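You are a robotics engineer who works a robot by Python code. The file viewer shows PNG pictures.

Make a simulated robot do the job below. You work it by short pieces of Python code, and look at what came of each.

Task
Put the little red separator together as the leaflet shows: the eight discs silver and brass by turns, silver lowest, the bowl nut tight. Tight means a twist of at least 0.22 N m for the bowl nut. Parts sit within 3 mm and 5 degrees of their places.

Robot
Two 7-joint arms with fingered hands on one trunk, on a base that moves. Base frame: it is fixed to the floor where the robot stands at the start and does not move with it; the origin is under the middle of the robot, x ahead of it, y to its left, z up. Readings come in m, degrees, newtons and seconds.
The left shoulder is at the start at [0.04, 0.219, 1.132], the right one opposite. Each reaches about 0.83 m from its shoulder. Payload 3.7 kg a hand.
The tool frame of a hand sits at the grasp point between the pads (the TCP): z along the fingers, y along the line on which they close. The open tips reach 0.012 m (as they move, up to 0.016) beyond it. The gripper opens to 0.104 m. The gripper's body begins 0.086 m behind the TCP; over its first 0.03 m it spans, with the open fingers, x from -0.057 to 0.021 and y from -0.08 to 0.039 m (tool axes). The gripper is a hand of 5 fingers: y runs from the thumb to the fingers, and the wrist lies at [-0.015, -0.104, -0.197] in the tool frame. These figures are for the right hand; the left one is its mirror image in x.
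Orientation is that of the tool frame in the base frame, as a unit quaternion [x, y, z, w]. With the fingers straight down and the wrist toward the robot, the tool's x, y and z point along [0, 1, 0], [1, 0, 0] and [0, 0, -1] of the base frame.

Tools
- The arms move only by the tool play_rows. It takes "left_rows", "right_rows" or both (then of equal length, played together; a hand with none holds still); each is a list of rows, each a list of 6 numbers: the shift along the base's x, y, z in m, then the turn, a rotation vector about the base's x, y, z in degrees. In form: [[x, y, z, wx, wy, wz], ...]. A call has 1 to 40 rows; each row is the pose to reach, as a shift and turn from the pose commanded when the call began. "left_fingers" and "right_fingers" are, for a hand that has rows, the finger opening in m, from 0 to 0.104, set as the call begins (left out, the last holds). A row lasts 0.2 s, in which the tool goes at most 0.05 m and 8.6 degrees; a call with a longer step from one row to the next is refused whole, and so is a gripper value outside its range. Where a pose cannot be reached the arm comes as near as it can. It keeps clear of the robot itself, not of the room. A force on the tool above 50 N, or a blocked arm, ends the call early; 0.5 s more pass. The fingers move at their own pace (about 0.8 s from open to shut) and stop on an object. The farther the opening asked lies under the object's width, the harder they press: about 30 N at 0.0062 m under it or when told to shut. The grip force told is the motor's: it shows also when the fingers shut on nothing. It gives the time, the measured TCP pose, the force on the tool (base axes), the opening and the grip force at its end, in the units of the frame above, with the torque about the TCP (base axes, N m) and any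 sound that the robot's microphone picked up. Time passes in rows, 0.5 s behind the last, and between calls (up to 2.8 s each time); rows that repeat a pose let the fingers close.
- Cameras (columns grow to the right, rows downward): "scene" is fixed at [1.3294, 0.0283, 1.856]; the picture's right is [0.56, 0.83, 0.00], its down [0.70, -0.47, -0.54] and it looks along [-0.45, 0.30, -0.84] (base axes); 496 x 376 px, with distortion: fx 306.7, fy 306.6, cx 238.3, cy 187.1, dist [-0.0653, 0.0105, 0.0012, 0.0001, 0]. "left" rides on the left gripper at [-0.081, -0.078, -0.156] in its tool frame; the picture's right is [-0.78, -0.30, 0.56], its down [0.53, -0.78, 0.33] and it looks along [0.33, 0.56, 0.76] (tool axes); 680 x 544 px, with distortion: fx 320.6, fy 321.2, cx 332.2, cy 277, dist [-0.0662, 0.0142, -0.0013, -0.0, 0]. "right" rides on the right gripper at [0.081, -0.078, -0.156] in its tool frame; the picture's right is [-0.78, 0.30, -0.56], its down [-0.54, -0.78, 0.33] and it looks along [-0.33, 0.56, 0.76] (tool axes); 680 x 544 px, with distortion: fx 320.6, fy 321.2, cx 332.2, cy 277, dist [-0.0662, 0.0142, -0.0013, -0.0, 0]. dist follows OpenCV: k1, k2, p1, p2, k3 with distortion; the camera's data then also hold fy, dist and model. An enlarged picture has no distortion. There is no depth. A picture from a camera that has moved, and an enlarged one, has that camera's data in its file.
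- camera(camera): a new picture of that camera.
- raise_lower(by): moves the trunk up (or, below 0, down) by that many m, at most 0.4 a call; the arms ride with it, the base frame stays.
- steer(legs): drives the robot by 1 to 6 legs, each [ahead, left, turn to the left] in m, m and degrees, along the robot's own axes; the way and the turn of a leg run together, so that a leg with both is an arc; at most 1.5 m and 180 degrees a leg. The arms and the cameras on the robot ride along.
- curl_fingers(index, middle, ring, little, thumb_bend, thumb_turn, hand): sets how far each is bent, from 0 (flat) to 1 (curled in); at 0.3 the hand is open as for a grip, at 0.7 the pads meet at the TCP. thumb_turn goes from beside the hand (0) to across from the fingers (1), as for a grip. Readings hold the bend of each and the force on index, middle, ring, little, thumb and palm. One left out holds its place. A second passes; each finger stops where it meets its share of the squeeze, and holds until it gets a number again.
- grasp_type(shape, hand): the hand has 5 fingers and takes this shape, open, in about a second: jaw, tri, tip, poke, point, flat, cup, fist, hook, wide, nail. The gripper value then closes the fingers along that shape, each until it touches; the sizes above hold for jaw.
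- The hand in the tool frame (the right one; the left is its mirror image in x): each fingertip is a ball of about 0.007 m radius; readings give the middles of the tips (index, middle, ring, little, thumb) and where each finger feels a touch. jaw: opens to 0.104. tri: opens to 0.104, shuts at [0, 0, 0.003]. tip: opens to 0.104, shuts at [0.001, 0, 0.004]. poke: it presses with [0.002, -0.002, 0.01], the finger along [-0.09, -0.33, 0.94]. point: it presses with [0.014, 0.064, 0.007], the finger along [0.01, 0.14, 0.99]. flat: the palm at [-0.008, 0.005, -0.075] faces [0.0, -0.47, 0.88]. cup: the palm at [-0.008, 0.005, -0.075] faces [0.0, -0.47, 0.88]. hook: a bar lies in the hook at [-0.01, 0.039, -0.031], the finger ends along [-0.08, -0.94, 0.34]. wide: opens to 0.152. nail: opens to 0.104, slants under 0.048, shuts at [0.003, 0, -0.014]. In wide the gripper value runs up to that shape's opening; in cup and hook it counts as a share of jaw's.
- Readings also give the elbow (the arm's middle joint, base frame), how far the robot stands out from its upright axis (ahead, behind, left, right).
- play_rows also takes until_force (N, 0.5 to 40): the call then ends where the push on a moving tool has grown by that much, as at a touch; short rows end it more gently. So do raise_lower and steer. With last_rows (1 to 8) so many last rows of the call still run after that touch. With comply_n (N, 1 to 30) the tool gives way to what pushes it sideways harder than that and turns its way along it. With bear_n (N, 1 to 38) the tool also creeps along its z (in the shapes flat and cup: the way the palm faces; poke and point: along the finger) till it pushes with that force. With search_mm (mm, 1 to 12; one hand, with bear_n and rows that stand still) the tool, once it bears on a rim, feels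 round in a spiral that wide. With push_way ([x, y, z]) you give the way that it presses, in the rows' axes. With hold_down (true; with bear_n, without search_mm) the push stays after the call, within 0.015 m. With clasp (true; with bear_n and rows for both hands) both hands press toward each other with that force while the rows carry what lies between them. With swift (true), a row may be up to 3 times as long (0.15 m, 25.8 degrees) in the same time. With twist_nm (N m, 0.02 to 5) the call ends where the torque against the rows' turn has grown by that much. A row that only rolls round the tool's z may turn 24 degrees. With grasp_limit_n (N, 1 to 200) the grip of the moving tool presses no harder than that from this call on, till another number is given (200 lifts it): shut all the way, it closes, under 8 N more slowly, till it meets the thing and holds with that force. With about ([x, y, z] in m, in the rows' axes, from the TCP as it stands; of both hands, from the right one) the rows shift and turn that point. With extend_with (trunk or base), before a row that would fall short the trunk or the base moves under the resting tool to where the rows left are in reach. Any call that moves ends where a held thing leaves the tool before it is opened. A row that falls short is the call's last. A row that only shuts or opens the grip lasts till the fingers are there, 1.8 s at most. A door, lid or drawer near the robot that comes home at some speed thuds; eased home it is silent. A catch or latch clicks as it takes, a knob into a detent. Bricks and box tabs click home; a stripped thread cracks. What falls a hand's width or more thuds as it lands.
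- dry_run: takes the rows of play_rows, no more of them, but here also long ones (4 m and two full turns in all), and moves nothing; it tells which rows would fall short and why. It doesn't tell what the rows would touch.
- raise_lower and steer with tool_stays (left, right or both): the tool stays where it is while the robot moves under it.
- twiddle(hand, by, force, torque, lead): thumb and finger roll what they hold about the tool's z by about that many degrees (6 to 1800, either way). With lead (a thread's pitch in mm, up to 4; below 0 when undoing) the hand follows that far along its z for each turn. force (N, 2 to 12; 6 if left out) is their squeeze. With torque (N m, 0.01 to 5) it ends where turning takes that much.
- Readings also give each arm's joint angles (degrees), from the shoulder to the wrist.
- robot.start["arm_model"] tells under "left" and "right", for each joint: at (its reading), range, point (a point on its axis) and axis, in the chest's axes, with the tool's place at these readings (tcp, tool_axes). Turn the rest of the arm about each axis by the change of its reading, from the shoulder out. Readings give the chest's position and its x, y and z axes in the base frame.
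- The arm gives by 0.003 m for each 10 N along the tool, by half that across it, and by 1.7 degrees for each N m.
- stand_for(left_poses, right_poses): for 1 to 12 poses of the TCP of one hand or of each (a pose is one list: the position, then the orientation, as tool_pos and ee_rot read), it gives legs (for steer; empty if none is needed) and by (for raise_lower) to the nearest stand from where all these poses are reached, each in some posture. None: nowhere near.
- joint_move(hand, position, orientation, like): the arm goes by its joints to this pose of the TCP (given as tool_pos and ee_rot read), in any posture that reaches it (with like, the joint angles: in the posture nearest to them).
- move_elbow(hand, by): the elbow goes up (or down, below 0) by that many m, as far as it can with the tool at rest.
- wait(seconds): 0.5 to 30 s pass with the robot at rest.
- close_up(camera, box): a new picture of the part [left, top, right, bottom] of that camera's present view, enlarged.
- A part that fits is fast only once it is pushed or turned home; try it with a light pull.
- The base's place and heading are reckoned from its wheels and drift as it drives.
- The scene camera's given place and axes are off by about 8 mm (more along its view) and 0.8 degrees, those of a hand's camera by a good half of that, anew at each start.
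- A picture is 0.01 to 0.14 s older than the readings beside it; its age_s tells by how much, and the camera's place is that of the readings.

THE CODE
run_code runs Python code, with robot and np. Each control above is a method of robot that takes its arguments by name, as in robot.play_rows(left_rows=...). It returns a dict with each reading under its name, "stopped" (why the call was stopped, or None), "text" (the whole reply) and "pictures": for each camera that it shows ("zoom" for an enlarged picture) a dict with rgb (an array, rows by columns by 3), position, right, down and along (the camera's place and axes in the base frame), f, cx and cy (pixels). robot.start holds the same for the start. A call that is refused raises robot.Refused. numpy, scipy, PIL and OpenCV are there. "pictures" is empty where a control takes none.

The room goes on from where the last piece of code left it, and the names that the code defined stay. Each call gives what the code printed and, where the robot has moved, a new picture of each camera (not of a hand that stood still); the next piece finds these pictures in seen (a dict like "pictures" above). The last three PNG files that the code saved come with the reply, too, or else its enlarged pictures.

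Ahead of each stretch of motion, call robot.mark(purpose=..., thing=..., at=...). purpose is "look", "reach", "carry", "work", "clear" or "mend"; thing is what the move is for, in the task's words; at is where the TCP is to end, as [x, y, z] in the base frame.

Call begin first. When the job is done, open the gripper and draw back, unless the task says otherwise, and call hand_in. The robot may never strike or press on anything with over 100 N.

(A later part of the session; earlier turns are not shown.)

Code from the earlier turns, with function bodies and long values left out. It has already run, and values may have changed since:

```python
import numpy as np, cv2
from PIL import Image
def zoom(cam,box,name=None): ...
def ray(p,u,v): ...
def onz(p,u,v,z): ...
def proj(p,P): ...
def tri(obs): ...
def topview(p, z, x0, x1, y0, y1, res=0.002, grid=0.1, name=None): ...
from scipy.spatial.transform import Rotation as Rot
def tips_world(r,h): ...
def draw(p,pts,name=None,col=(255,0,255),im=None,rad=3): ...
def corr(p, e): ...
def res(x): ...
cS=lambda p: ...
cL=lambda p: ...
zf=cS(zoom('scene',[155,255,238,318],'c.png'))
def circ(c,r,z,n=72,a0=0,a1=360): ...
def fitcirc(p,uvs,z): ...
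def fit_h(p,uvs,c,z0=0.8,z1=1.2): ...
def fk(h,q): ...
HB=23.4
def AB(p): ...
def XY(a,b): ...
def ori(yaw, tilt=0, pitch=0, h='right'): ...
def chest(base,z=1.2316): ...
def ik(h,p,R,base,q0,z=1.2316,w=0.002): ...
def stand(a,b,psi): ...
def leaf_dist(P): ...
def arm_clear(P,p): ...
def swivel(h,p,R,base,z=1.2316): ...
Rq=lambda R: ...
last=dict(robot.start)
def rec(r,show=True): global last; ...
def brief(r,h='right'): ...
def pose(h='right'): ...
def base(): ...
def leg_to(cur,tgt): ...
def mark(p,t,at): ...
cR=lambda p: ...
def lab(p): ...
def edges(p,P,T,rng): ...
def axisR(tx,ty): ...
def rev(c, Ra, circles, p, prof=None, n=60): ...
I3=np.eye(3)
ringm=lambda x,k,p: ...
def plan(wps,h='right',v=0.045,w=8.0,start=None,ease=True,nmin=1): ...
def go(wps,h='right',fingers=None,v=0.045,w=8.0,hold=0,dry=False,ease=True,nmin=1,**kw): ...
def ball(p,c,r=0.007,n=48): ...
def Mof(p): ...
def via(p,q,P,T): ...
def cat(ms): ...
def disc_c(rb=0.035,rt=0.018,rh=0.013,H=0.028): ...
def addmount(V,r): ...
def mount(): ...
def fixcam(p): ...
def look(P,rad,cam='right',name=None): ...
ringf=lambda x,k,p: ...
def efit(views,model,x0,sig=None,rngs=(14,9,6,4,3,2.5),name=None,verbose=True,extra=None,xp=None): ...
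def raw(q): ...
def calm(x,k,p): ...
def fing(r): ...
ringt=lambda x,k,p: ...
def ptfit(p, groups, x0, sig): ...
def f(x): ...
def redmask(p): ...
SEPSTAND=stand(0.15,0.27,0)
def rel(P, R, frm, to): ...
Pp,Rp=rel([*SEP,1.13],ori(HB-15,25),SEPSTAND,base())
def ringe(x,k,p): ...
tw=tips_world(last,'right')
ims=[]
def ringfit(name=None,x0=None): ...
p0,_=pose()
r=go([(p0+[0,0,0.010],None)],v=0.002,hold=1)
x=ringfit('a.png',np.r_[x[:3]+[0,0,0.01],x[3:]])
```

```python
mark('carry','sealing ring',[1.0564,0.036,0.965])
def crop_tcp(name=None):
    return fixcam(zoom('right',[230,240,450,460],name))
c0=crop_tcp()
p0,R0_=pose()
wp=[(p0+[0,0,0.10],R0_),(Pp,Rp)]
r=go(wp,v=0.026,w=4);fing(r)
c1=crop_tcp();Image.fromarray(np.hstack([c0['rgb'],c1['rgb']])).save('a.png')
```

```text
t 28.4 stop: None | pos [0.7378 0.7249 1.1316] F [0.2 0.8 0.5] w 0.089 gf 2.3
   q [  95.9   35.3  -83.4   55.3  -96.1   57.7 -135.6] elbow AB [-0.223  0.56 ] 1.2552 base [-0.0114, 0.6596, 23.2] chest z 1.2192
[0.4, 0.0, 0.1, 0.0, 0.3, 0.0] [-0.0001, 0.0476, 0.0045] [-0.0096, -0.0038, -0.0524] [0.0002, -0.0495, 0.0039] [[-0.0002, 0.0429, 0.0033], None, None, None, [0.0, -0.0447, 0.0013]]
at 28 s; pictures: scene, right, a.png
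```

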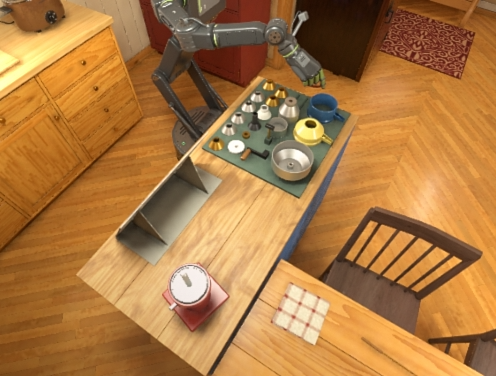

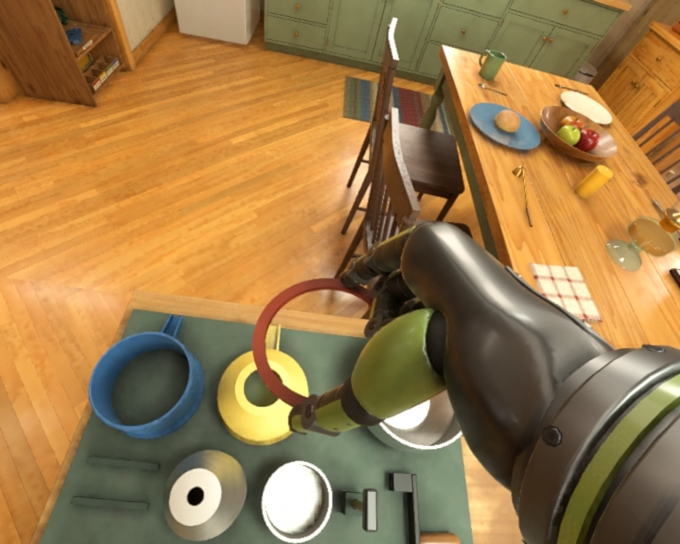

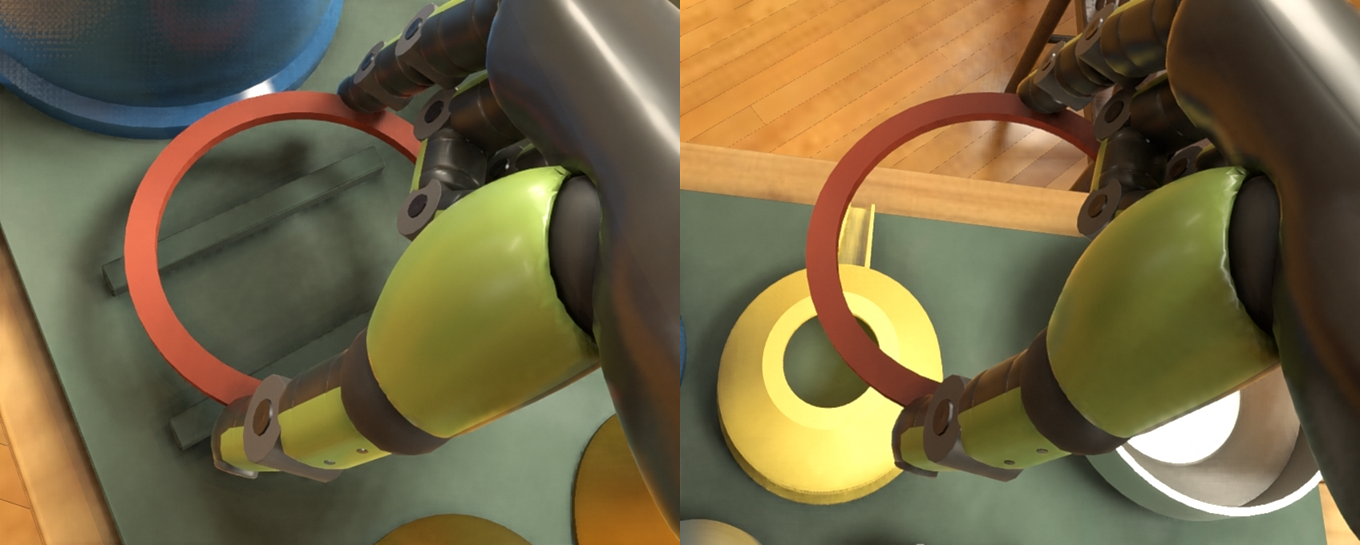

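```python
addmount(seen['right'],last)
W1=fixcam(zoom('right',[75,295,325,495],'a.png'));W2=fixcam(zoom('right',[150,400,330,544],'b.png'));W3=fixcam(zoom('right',[310,410,478,544],'c.png'))
def drive(tgt):
    r=robot.steer(legs=[leg_to(base(),tgt)]);rec(r);return r
r=drive(SEPSTAND);fing(r)
```

```text
t 33.2 stop: None | pos [1.0523 0.0437 1.1305] F [ 0.   0.  -0.4] w 0.089 gf 2.0
   q [  95.9   35.4  -83.5   55.5  -96.3   57.5 -135.3] elbow AB [0.525 0.578] 1.2503 base [0.2986, -0.0204, 23.3] chest z 1.2192
[0.4, 0.0, 0.1, 0.0, 0.4, 0.0] [-0.0001, 0.0476, 0.0045] [-0.0096, -0.0038, -0.0524] [0.0002, -0.0495, 0.0039] [[0.0011, 0.0433, 0.0024], None, None, None, [0.0004, -0.0451, 0.0016]]
at 33 s; pictures: scene, right, left, a.png, b.png, c.png
```

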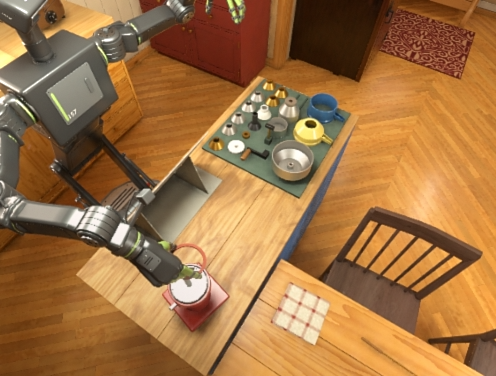

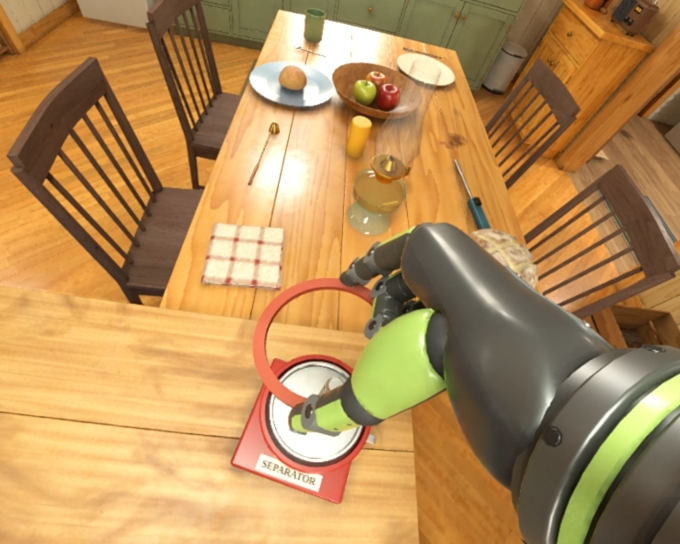

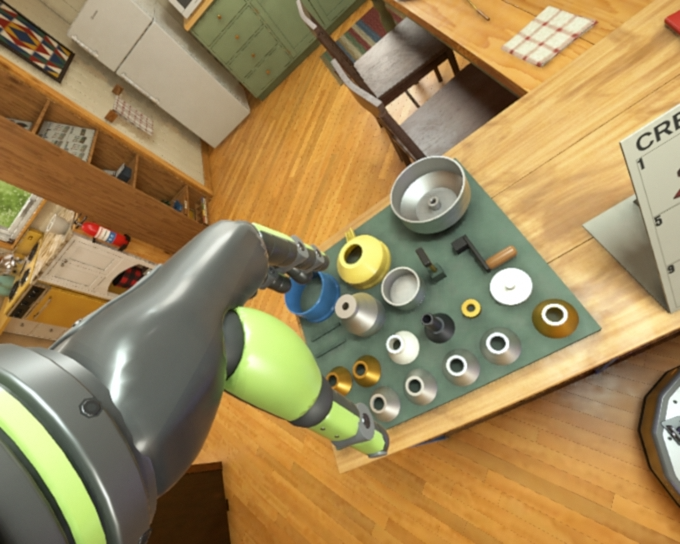

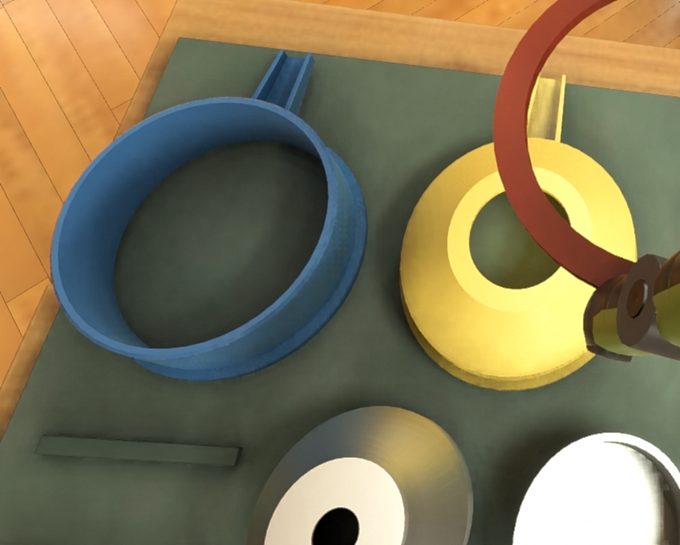

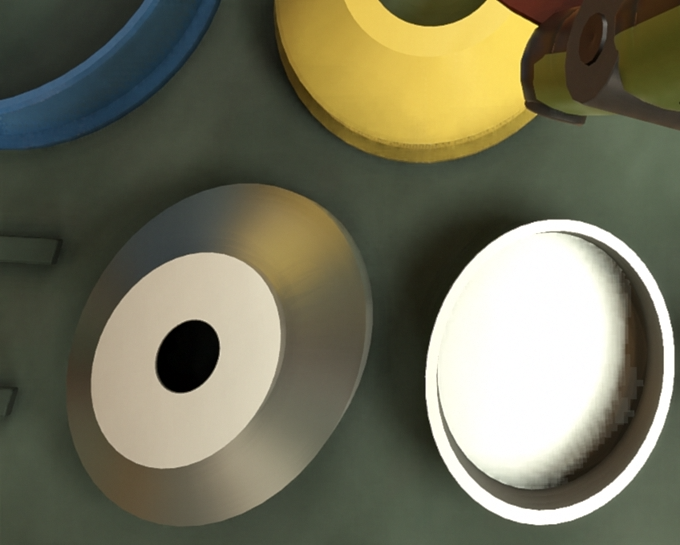

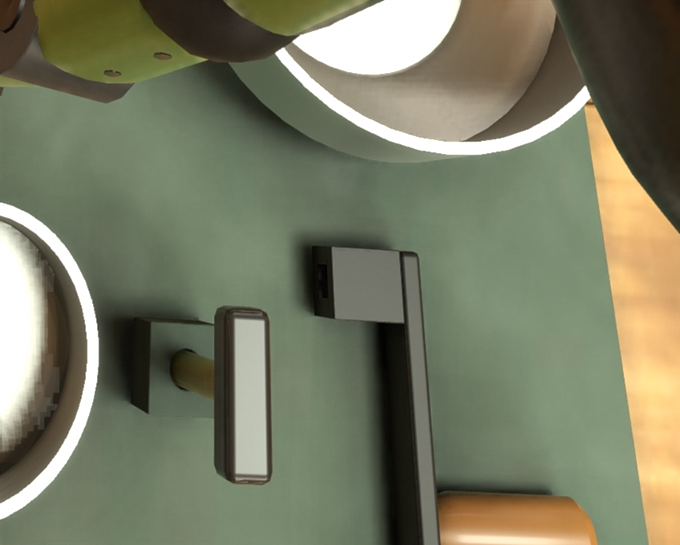

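```python
addmount(seen['right'],last)
s1=fixcam(zoom('right',[220,345,400,505],'a.png'))
s2=cS(zoom('scene',[145,230,245,335],'b.png'))
```

```text
at 33 s; pictures: a.png, b.png
```

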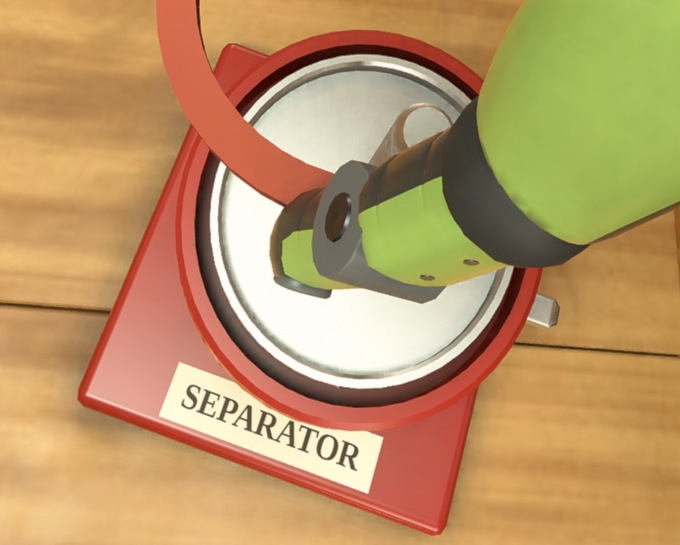

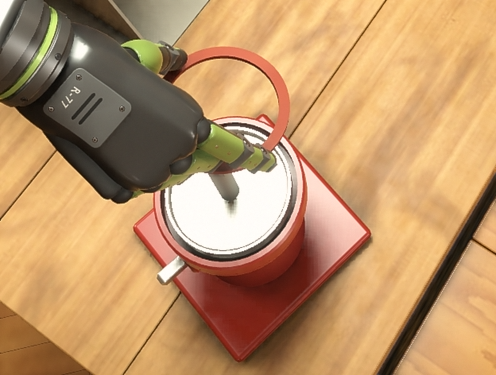

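```python
for z in(0.812,0.816):
    c=[onz(s1,*uv,z) for uv in[(226,42),(78,401),(443,531)]];print(z,np.linalg.norm(c[0]-c[1]),np.linalg.norm(c[2]-c[1]),(c[0]+c[2])/2,np.degrees(np.arctan2(*(c[0]-c[1])[1::-1])),np.degrees(np.arctan2(*(c[2]-c[1])[1::-1])))
cc=(c[0]+c[2])[:2]/2
print('rim outer',fit_h(s1,[(209,215),(360,55),(355,388),(250,335),(460,355),(270,80)],cc))
print('red inner',fit_h(s1,[(196,215),(360,43),(355,405),(235,340),(470,365)],cc))
print('top',fit_h(s1,[(403,128),(428,106),(450,125),(412,112)],cc))
```

```text
0.812 0.15594240418078614 0.15549648054682697 [1.0488 0.0242 0.812 ] 9.477550537545012 -80.45903070350394
0.816 0.15469703186556716 0.15425466942428917 [1.0482 0.0244 0.816 ] 9.477550537545019 -80.45903070350397
rim outer (np.float64(0.9565), np.float64(0.0511), np.float64(0.0001))
red inner (np.float64(0.9555), np.float64(0.055), np.float64(0.0005))
top (np.float64(1.0615), np.float64(0.0059), np.float64(0.0003))
at 33 s; pictures: none, as the robot has not moved
```

```python
Rp=ori(HB-15,30);cc=np.array([1.0485,0.0243])
off=Rp@np.array([0.0005,-0.001,0.003])
r=go([(np.r_[cc,1.09]-off,Rp),(np.r_[cc,1.0]-off,Rp)],v=0.018,w=3);fing(r)
s3=look(np.r_[cc,0.975],0.075,name='a.png')
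s4=cS(zoom('scene',[145,240,240,325],'b.png'))
```

```text
t 35.5 stop: None | pos [1.0489 0.0217 1.0019] F [ 1.1 -1.   0. ] w 0.0893 gf 2.4
   q [  80.7   41.8  -82.9   61.   -97.    40.9 -135.5] elbow AB [0.555 0.556] 1.1822 base [0.2987, -0.0204, 23.3] chest z 1.2192
[0.7, 0.0, 0.0, 0.0, 0.6, 0.0] [-0.0001, 0.0476, 0.0045] [-0.0096, -0.0038, -0.0524] [0.0002, -0.0495, 0.0039] [[0.0005, 0.0433, 0.0036], None, None, None, [0.0004, -0.0464, 0.0027]]
at 36 s; pictures: scene, right, a.png, b.png
```

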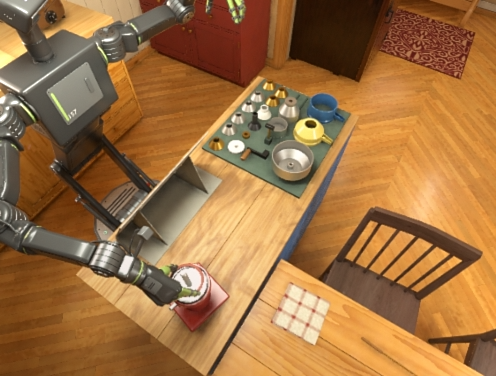

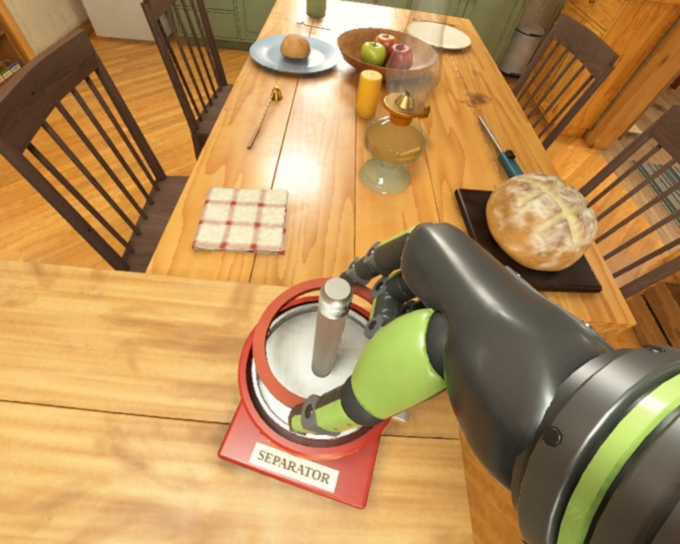

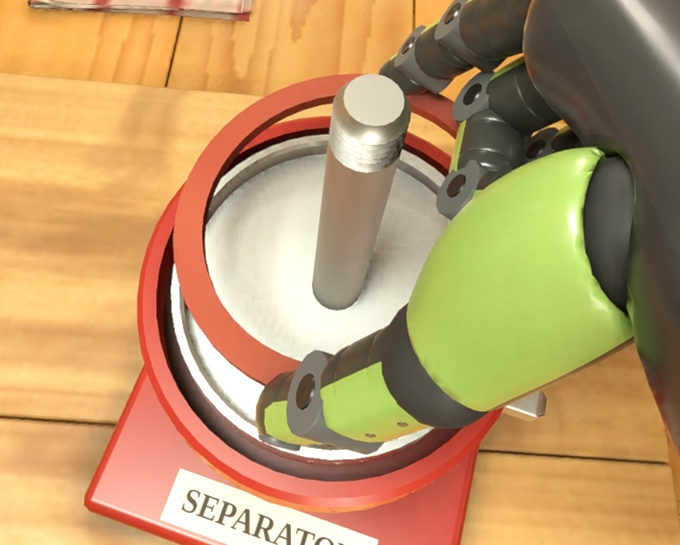

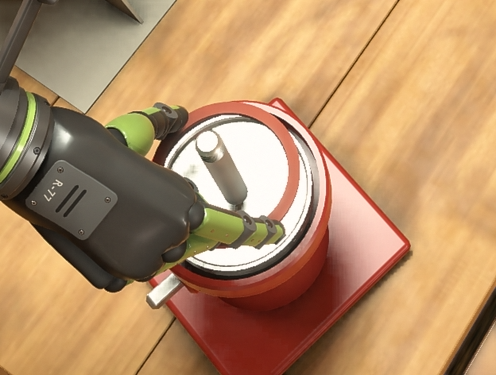

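```python
addmount(seen['right'],last)
X,e_=tri([(s1,428,129),(s3,373,100)]);print('spindle top',X,e_)
for a,b in(((78,401),(84,503)),): print('plate corner',*tri([(s1,*a),(s3,*b)]))
def sepm(x,k,p):
    c=np.r_[x[:2],0]
    if k==1: c[:2]+=x[9:11]
    return rev(c,I3,[(x[3],x[2],'all'),(x[5],x[4],'all'),(x[7],x[6],'all')],p,n=72)
x,_=efit([s1,s3],sepm,[1.0485,0.0243,0.9565,0.0511,0.9555,0.055,1.067,0.005,0,0,0],sig=[1]*9+[.0002]*2,rngs=(6,4,3,2),name='a.png')
xs=x.copy()
print('foot',fit_h(s3,[(312,285),(322,303),(338,310),(355,302),(363,290)],xs[:2]))
print('floor edge',fit_h(s3,[(222,205),(250,178),(290,160),(325,155),(410,180)],xs[:2]))
```

```text
spindle top [1.0506 0.024  1.0543] [0.0004, 0.0004]
plate corner [0.9589 0.0878 0.8149] [0.0002, 0.0002]
fit [ 1.0475  0.0242  0.9595  0.0503  0.9552  0.055   1.0666  0.0049  0.     -0.0001 -0.0001] [(144, 216, 0.28), (58, 216, 0.56)]
foot (np.float64(0.947), np.float64(0.0082), np.float64(0.0008))
floor edge (np.float64(0.9508), np.float64(0.0437), np.float64(0.0014))
at 36 s; pictures: a.png
```

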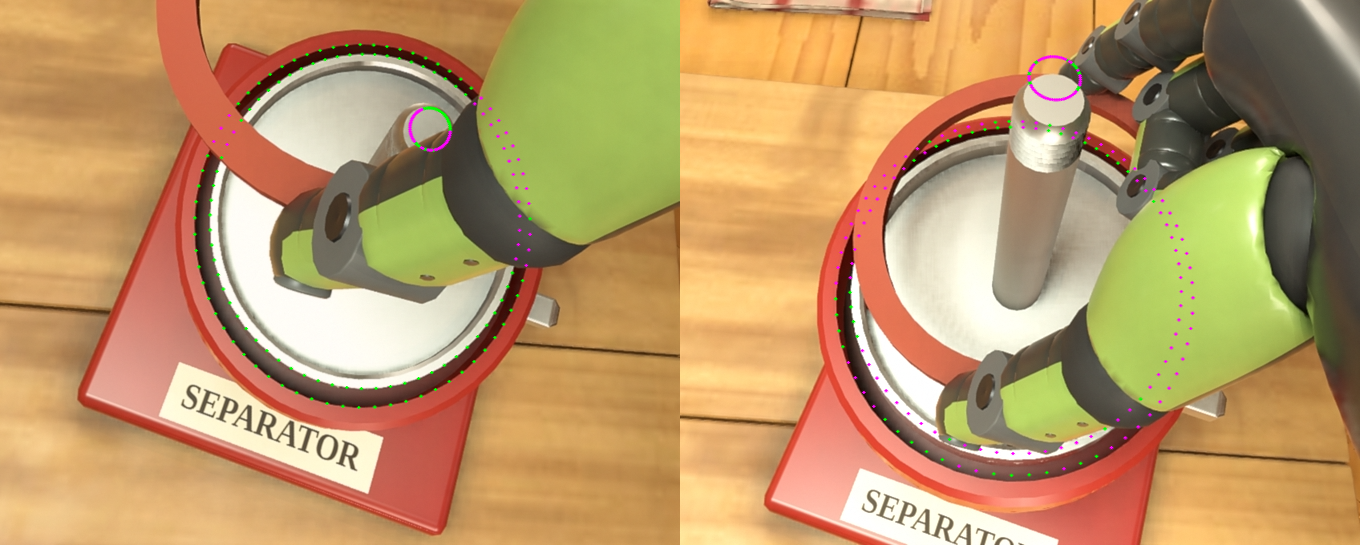

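```python
cc=X[:2]
print(fit_h(s1,[(209,215),(360,55),(355,388),(250,335),(460,355),(270,80)],cc),fit_h(s1,[(196,215),(360,43),(355,405),(235,340),(470,365)],cc))
x,_=efit([s1,s3],sepm,[cc[0],cc[1],0.949,0.0522,0.947,0.0563,1.0545,0.0058,0,0,0],sig=[1]*9+[.0002]*2,rngs=(8,6,4,3,2),name='a.png')
xs=x.copy()
print('foot',fit_h(s3,[(312,285),(322,303),(338,310),(355,302),(363,290)],xs[:2]))
print('floor edge',fit_h(s3,[(222,205),(250,178),(290,160),(325,155),(410,180)],xs[:2]))
```

```text
(np.float64(0.945), np.float64(0.0527), np.float64(0.0001)) (np.float64(0.944), np.float64(0.0568), np.float64(0.0007))
fit [ 1.049   0.0239  0.9521  0.0513  0.9478  0.0561  1.0583  0.006  -0.     -0.0009 -0.0002] [(158, 216, 0.24), (157, 216, 0.54)]
foot (np.float64(0.943), np.float64(0.0083), np.float64(0.0))
floor edge (np.float64(0.947), np.float64(0.0444), np.float64(0.0021))
at 36 s; pictures: a.png
```

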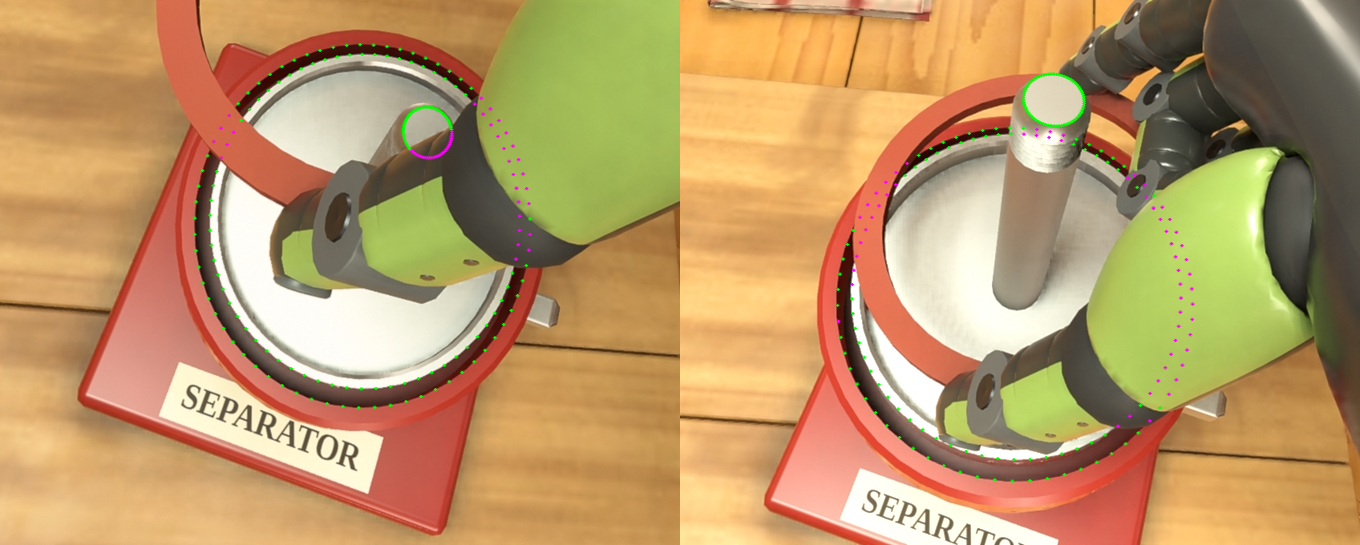

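```python
def sq(c,yaw,half,z,n=12):
    Rz=Rot.from_euler('z',yaw).as_matrix();Ps=[];Ts=[];t=np.linspace(-.85,.85,n)*half
    for k in range(4):
        Rk=Rz@Rot.from_euler('z',k*np.pi/2).as_matrix();Ps.append(np.c_[np.full(n,half),t,np.zeros(n)]@Rk.T+[c[0],c[1],z]);Ts.append(np.tile(Rk[:,1],(n,1)))
    return np.vstack(Ps),np.vstack(Ts),np.ones(4*n,bool)
# start: scene shift from the spindle top
o,d=ray(zf,170,103);Ptop=o+d*(1.058-o[2])/d[2];print(Ptop)
def sepm3(x,k,p):
    c=np.r_[x[:2],0]
    if k==1: c+=x[8:11]
    if k>=2: c+=x[11:14]
    return rev(c,I3,[(x[3],x[2],'all'),(x[5],x[4],'all'),(x[7],x[6],'all')],p,n=72)
for pts in([(100,172),(207,65),(311,165),(200,278),(135,95),(280,243)],[(92,175),(210,58),(320,170),(200,289)]):
    c_,r_=fitcirc(zf,pts,0.95);print(c_,r_)
print([ (z,onz(zf,170,103,z)[:2]) for z in(1.05,1.06,1.07)])
```

```text
[1.052  0.0363 1.058 ]
[1.0529 0.0359] 0.052300259942975255
[1.0538 0.0358] 0.05615846338329387
[(1.05, array([1.0492, 0.0363])), (1.06, array([1.0527, 0.0363])), (1.07, array([1.0562, 0.0363]))]
at 36 s; pictures: none, as the robot has not moved
```

```python
ZRIM,ZRED,ZTOP,ZFL=0.950,0.9472,1.059,0.943
SEPC=[(0.0519,ZRIM,'all'),(0.0562,ZRED,'all'),(0.006,ZTOP,'all')]
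def sepfit(p,c0,circles=None,rngs=(10,6,4,2.5),name=None,zsig=0.001,verbose=True):
    cs=SEPC if circles is None else circles
    return efit([p],lambda x,k,p:rev(x,I3,cs,p,n=72),np.r_[c0[:2],0],sig=[1,1,zsig/10],rngs=rngs,name=name,verbose=verbose)[0]
SCS=np.array([1.0529,0.0359])
def shifted(p,d): q=dict(p);q['position']=p['position']+np.r_[d[:2],0];return q
def ring_rel(name):
    p_,R_=pose();h=look(np.r_[cc,(p_[2]+0.95)/2],0.07);s=cS(zoom('scene',[150,248,233,311]))
    ch=sepfit(h,cc);cs=sepfit(s,SCS,rngs=(4,2.5))
    s=shifted(s,ch-cs)
    x,st=efit([h,s],ringe,np.r_[p_+R_@[0.001,-0.001,0.003],0,0,0.97,1.0],sig=[1,1,.01,.1,.1,.02,.002],rngs=(14,9,5,3,2),name=name)
    print('ring-sep',x[:2]-ch[:2],'ring-tcp',x[:3]-p_);return ch,x
cc=np.array([1.049,0.0238])
ch,x=ring_rel('a.png')
```

```text
fit [ 1.048   0.0235 -0.0001] [(108, 216, 0.41)]
fit [1.0523 0.0356 0.    ] [(136, 216, 0.59)]
fit [ 1.0499  0.0245  0.9965 -0.123  -0.0067  1.0128  1.0013] [(65, 120, 0.49), (68, 120, 0.49)]
ring-sep [0.0019 0.001 ] ring-tcp [ 0.001   0.0028 -0.0054]
at 36 s; pictures: a.png
```

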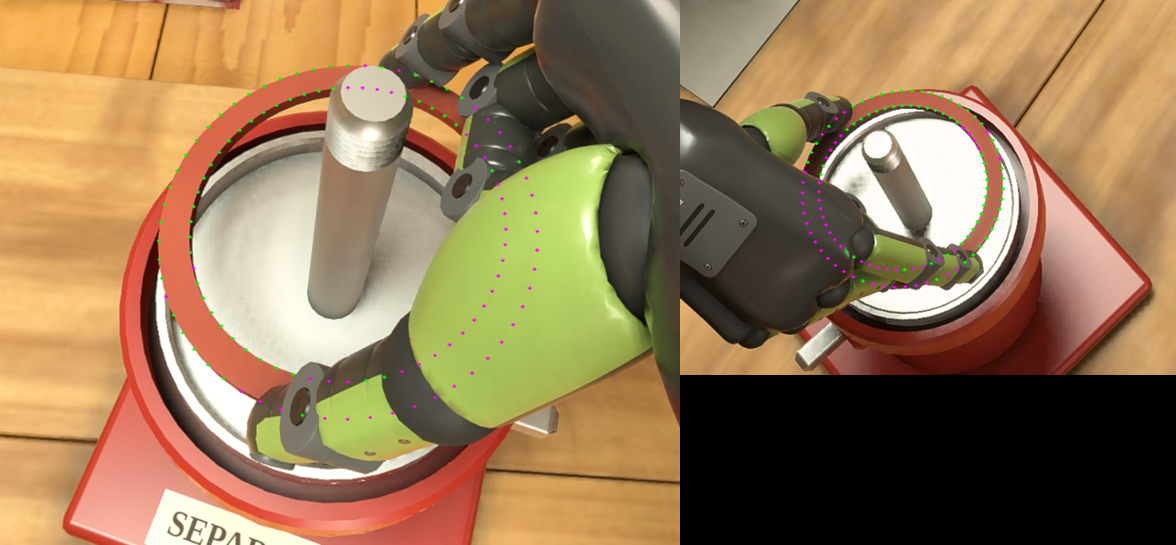

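```python
p0,R0_=pose()
r=go([(np.r_[p0[:2]-(x[:2]-ch[:2]),0.967],R0_)],v=0.014,w=3);fing(r)
def ring_rel(name,x0):
    p_,R_=pose();h=look(np.r_[cc,(p_[2]+0.95)/2],0.07);s=cS(zoom('scene',[150,248,233,311]))
    ch=sepfit(h,cc,rngs=(6,4,2.5));cs=sepfit(s,SCS,rngs=(3,2.5))
    s=shifted(s,ch-cs)
    x,st=efit([h,s],ringe,x0,sig=[1,1,.01,.1,.1,.02,.002],rngs=(9,5,3,2),name=name)
    print('ring-sep',x[:2]-ch[:2],'ring-tcp',x[:3]-p_);return ch,x,h,s
ch,x,h,s=ring_rel('a.png',np.r_[x[:3]+pose()[0]-p0,x[3:]])
```

```text
t 36.6 stop: None | pos [1.048  0.0216 0.9685] F [ 0.2 -0.3 -0.9] w 0.0893 gf 2.1
   q [  77.2   41.2  -83.2   60.1  -97.6   37.2 -135.9] elbow AB [0.554 0.554] 1.1677 base [0.2987, -0.0204, 23.3] chest z 1.2192
[0.6, 0.1, 0.0, 0.0, 0.6, 0.0] [-0.0001, 0.0476, 0.0045] [-0.0096, -0.0038, -0.0524] [0.0002, -0.0495, 0.0039] [[-0.0004, 0.0443, 0.0032], None, None, None, [0.0007, -0.0465, 0.0028]]
fit [ 1.0497  0.0242 -0.    ] [(56, 216, 0.69)]
fit [1.0523 0.0356 0.    ] [(147, 216, 0.65)]
fit [ 1.0494  0.0248  0.9616 -0.1153 -0.0033  1.0189  1.0025] [(59, 120, 0.44), (69, 120, 0.53)]
ring-sep [-0.0002  0.0005] ring-tcp [ 0.0014  0.0032 -0.0069]
at 37 s; pictures: scene, right, a.png
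```

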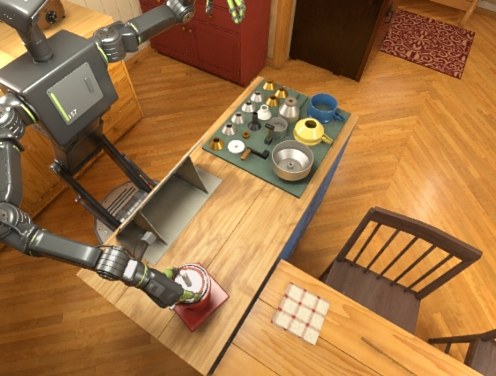

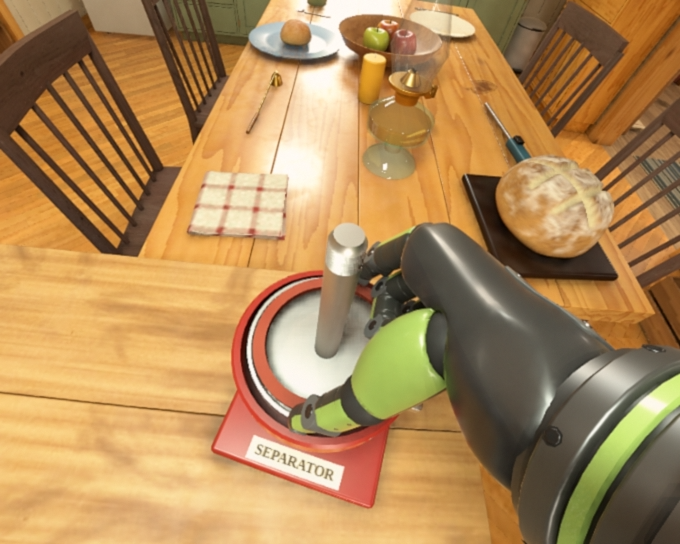

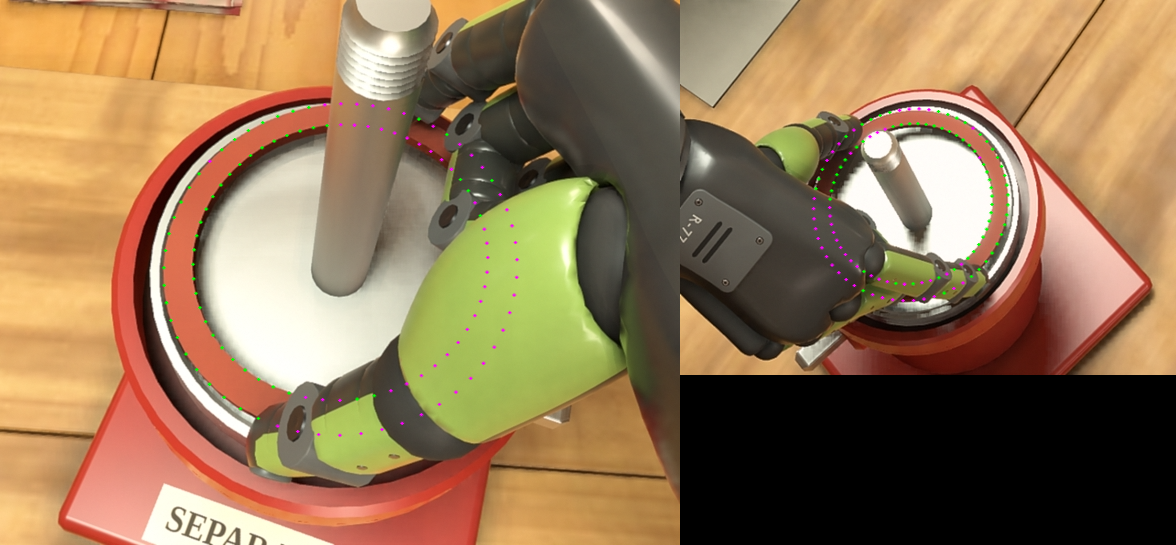

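```python
p0,R0_=pose()
r=go([(p0+[0,-0.0003,-0.012],R0_)],v=0.003,until_force=2,ease=False);fing(r)
print(tips_world(last,'right')[[0,4]])
h=look(np.r_[cc,0.955],0.07,name='a.png')
```

```text
t 37.6 stop: stopped in row 3 (right hand): the force on the tool changed by as much as was asked; the commanded pose now lies on the row's line, as far along as the tool got | pos [1.0463 0.0196 0.9658] F [ 0.3 -0.5  0. ] w 0.0893 gf 2.7
   q [  77.    41.1  -83.2   59.9  -97.6   37.1 -136. ] elbow AB [0.553 0.556] 1.1653 base [0.2987, -0.0204, 23.3] chest z 1.2192
[1.0, 0.0, 0.0, 0.0, 1.3, 0.1] [-0.0001, 0.0476, 0.0045] [-0.0096, -0.0038, -0.0524] [0.0002, -0.0495, 0.0039] [[-0.0017, 0.046, 0.006], None, None, None, [-0.0018, -0.0481, 0.0059]]
[[1.0931 0.0286 0.9619]
 [0.997  0.0146 0.9625]]
at 38 s; pictures: scene, a.png
```

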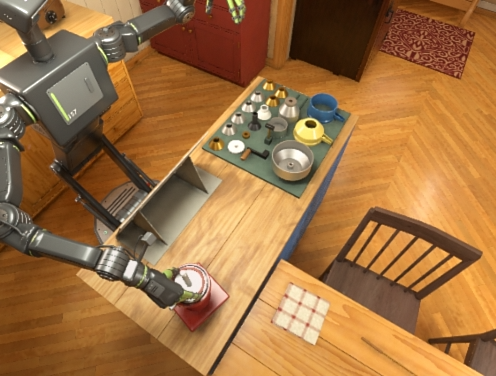

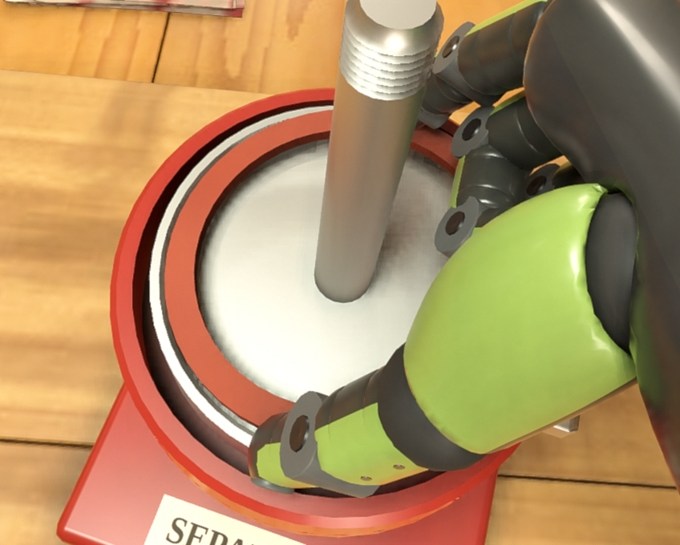

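```python
mark('clear','sealing ring',[1.047,0.02,1.12])
p0,R0_=pose()
r=go([(p0+[0,0,0.0006],R0_)],fingers=0.104,hold=2,grasp_limit_n=200);fing(r)
h=look(np.r_[cc,0.955],0.07,name='a.png');s=cS(zoom('scene',[150,248,233,311],'b.png'))
```

```text
t 43.2 stop: None | pos [1.0463 0.0196 0.966 ] F [0.9 0.1 0.2] w 0.098 gf 0.0
   q [  77.1   41.2  -83.2   60.   -97.7   37.1 -135.9] elbow AB [0.556 0.556] 1.1651 base [0.2987, -0.0204, 23.3] chest z 1.2192
[0.1, 0.0, 0.0, 0.0, 0.0, 0.1] [-0.0001, 0.0581, 0.0028] [-0.0088, -0.004, -0.0463] [0.0002, -0.0596, 0.002] None
at 43 s; pictures: scene, right, a.png, b.png
```

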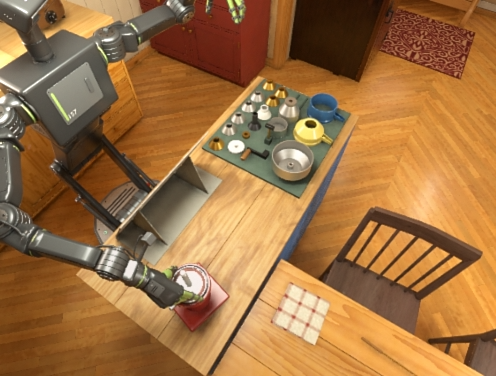

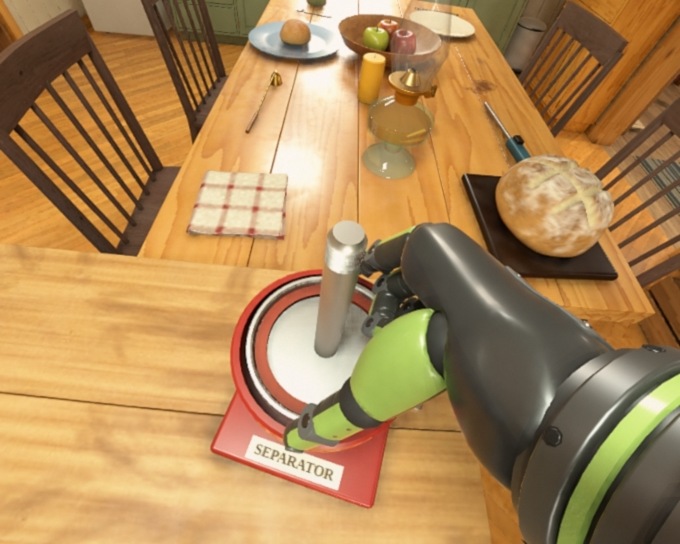

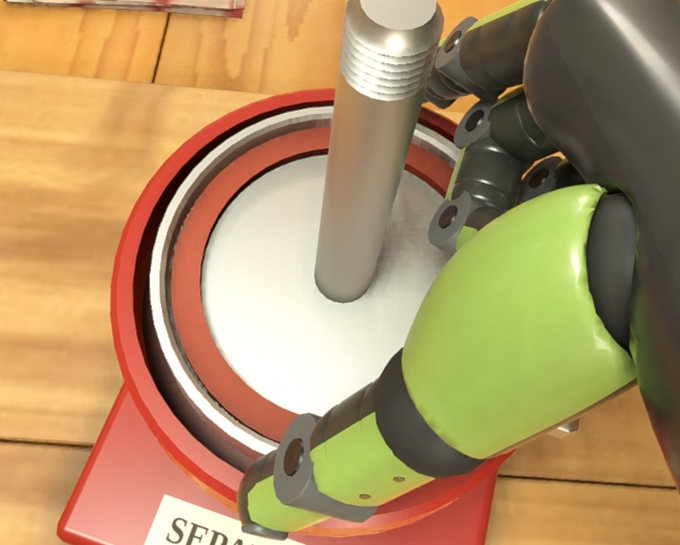

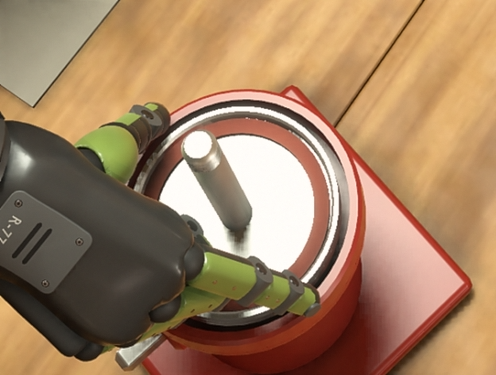

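```python
ZRIM,ZRED,ZTOP,ZFL=0.955,0.9522,1.064,0.948
p0,R0_=pose()
DIS=np.array([0.5584,0.6237]);MS_=stand(-0.20,0.27,0);Rd=ori(HB+5,0)
Ph,Rh=rel([*DIS,1.14],Rd,MS_,base())
wp=[(p0+[0,0,0.115],R0_),(np.r_[(p0[:2]*0.75+Ph[:2]*0.25),1.14],Rot.from_matrix([R0_,Rh]).mean([.7,.3]).as_matrix()),(Ph,Rh)]
if go(wp,dry=True):
    r=go(wp)
    s=cS(zoom('scene',[150,248,233,311]))
    cs=sepfit(s,SCS,circles=[(0.0519,0.95,'all'),(0.0562,0.9472,'all'),(0.006,1.0606,'all')],rngs=(3,2.5))
    x,_=efit([s],lambda x,k,p:rev(x[:3],axisR(x[3],x[4]),[(0.0389,0,'all'),(0.0465,0,'far')],p),np.r_[cs[:2],0.9465,0,0],sig=[1,1,1e-4,.01,.01],rngs=(5,3,2))
    Image.fromarray(cv2.resize(s['rgb'],None,fx=2,fy=2,interpolation=cv2.INTER_CUBIC)).save('a.png')
```

```text
17 rows: every row is in reach
t 47.2 stop: None | pos [0.6912 0.3142 1.1397] F [ 0.3 -0.5 -0.3] w 0.098 gf 0.0
   q [ 109.3   -6.7  -90.    76.7 -107.    85.1 -100.2] elbow AB [0.301 0.604] 1.323 base [0.2986, -0.0204, 23.3] chest z 1.218
fit [1.0526 0.0356 0.    ] [(192, 216, 0.5)]
fit [ 1.0535  0.0349  0.9465 -0.0017  0.0024] [(64, 92, 0.56)]
at 47 s; pictures: scene, right, a.png
```

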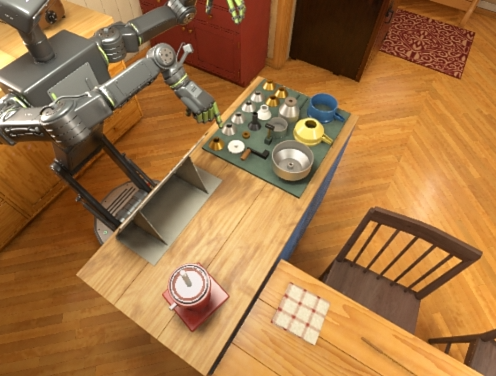

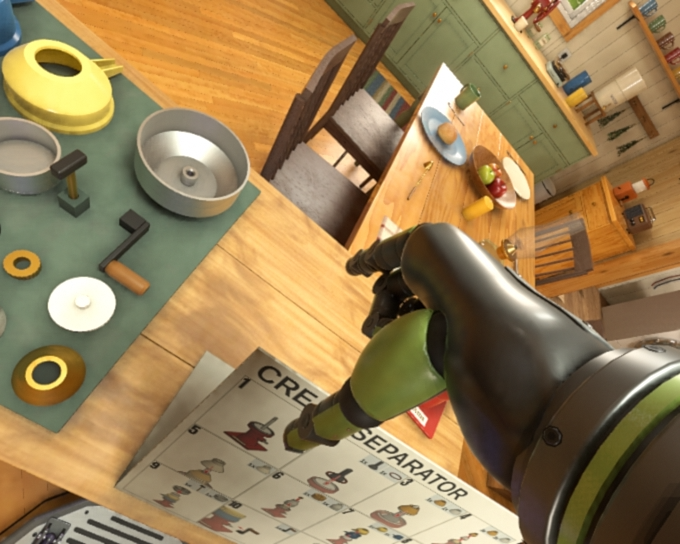

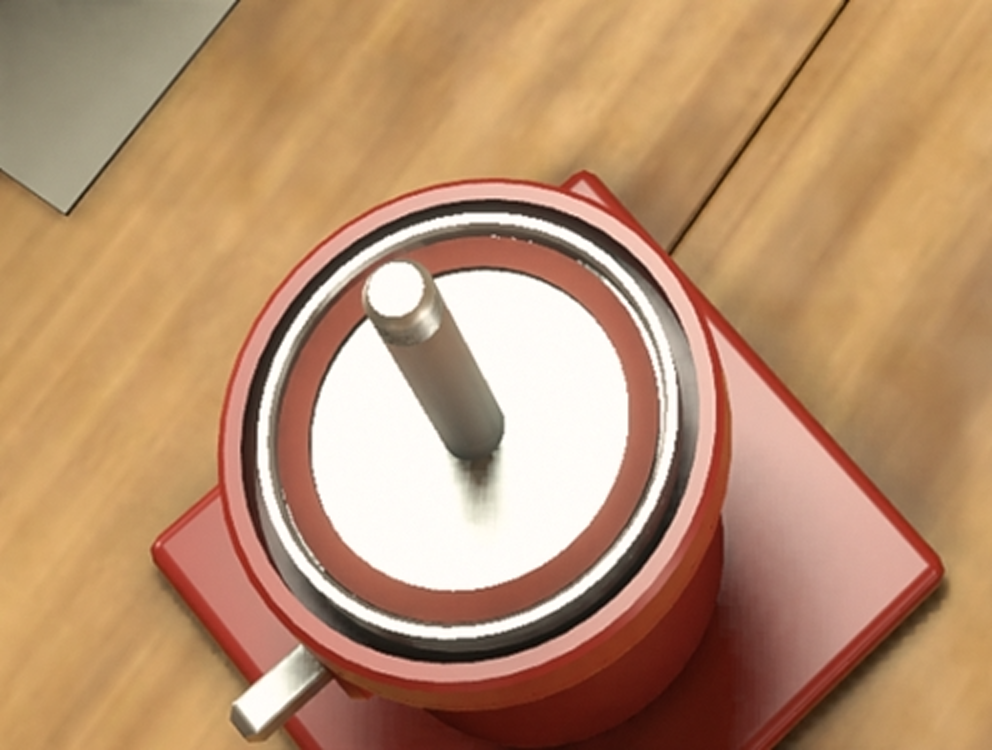

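```python
addmount(seen['right'],last)
W4=fixcam(zoom('right',[0,140,190,340]))
mark('reach','distributor',[*DIS,0.875])
drive(MS_)
r=rec(robot.grasp_type(shape='tri',hand='right'));print(r['right_fingertips'])
DISC_=[(0.0307,0.0005,'vis'),(0.0086,0.075,'all')];DISP=[(0.0307,0),(0.0154,0.023),(0.012,0.0231),(0.012,0.075)]
d1=look(np.r_[DIS,0.85],0.07,name='a.png')
```

```text
t 50.3 stop: None | pos [0.555  0.6291 1.1401] F [-0.6  0.3  1.3] w 0.098 gf 0.0
   q [ 109.3   -6.7  -90.    76.7 -107.    85.1 -100.2] elbow AB [-0.036  0.611] 1.3232 base [0.1705, 0.291, 23.9] chest z 1.217
t 51.2 stop: None | pos [0.5557 0.6279 1.1407] F [ 0.9 -0.2 -0.4] w 0.0955 gf 0.0
   q [ 109.3   -6.7  -90.    76.8 -107.    85.1 -100.2] elbow AB [-0.04   0.606] 1.318 base [0.1705, 0.291, 23.9] chest z 1.2174
[[0.0082, 0.054, 0.0039], [-0.0083, 0.0551, 0.0039], [-0.0239, -0.0074, -0.0553], [-0.0358, -0.0088, -0.0622], [0.0002, -0.0596, 0.002]]
at 52 s; pictures: scene, right, left, a.png
```

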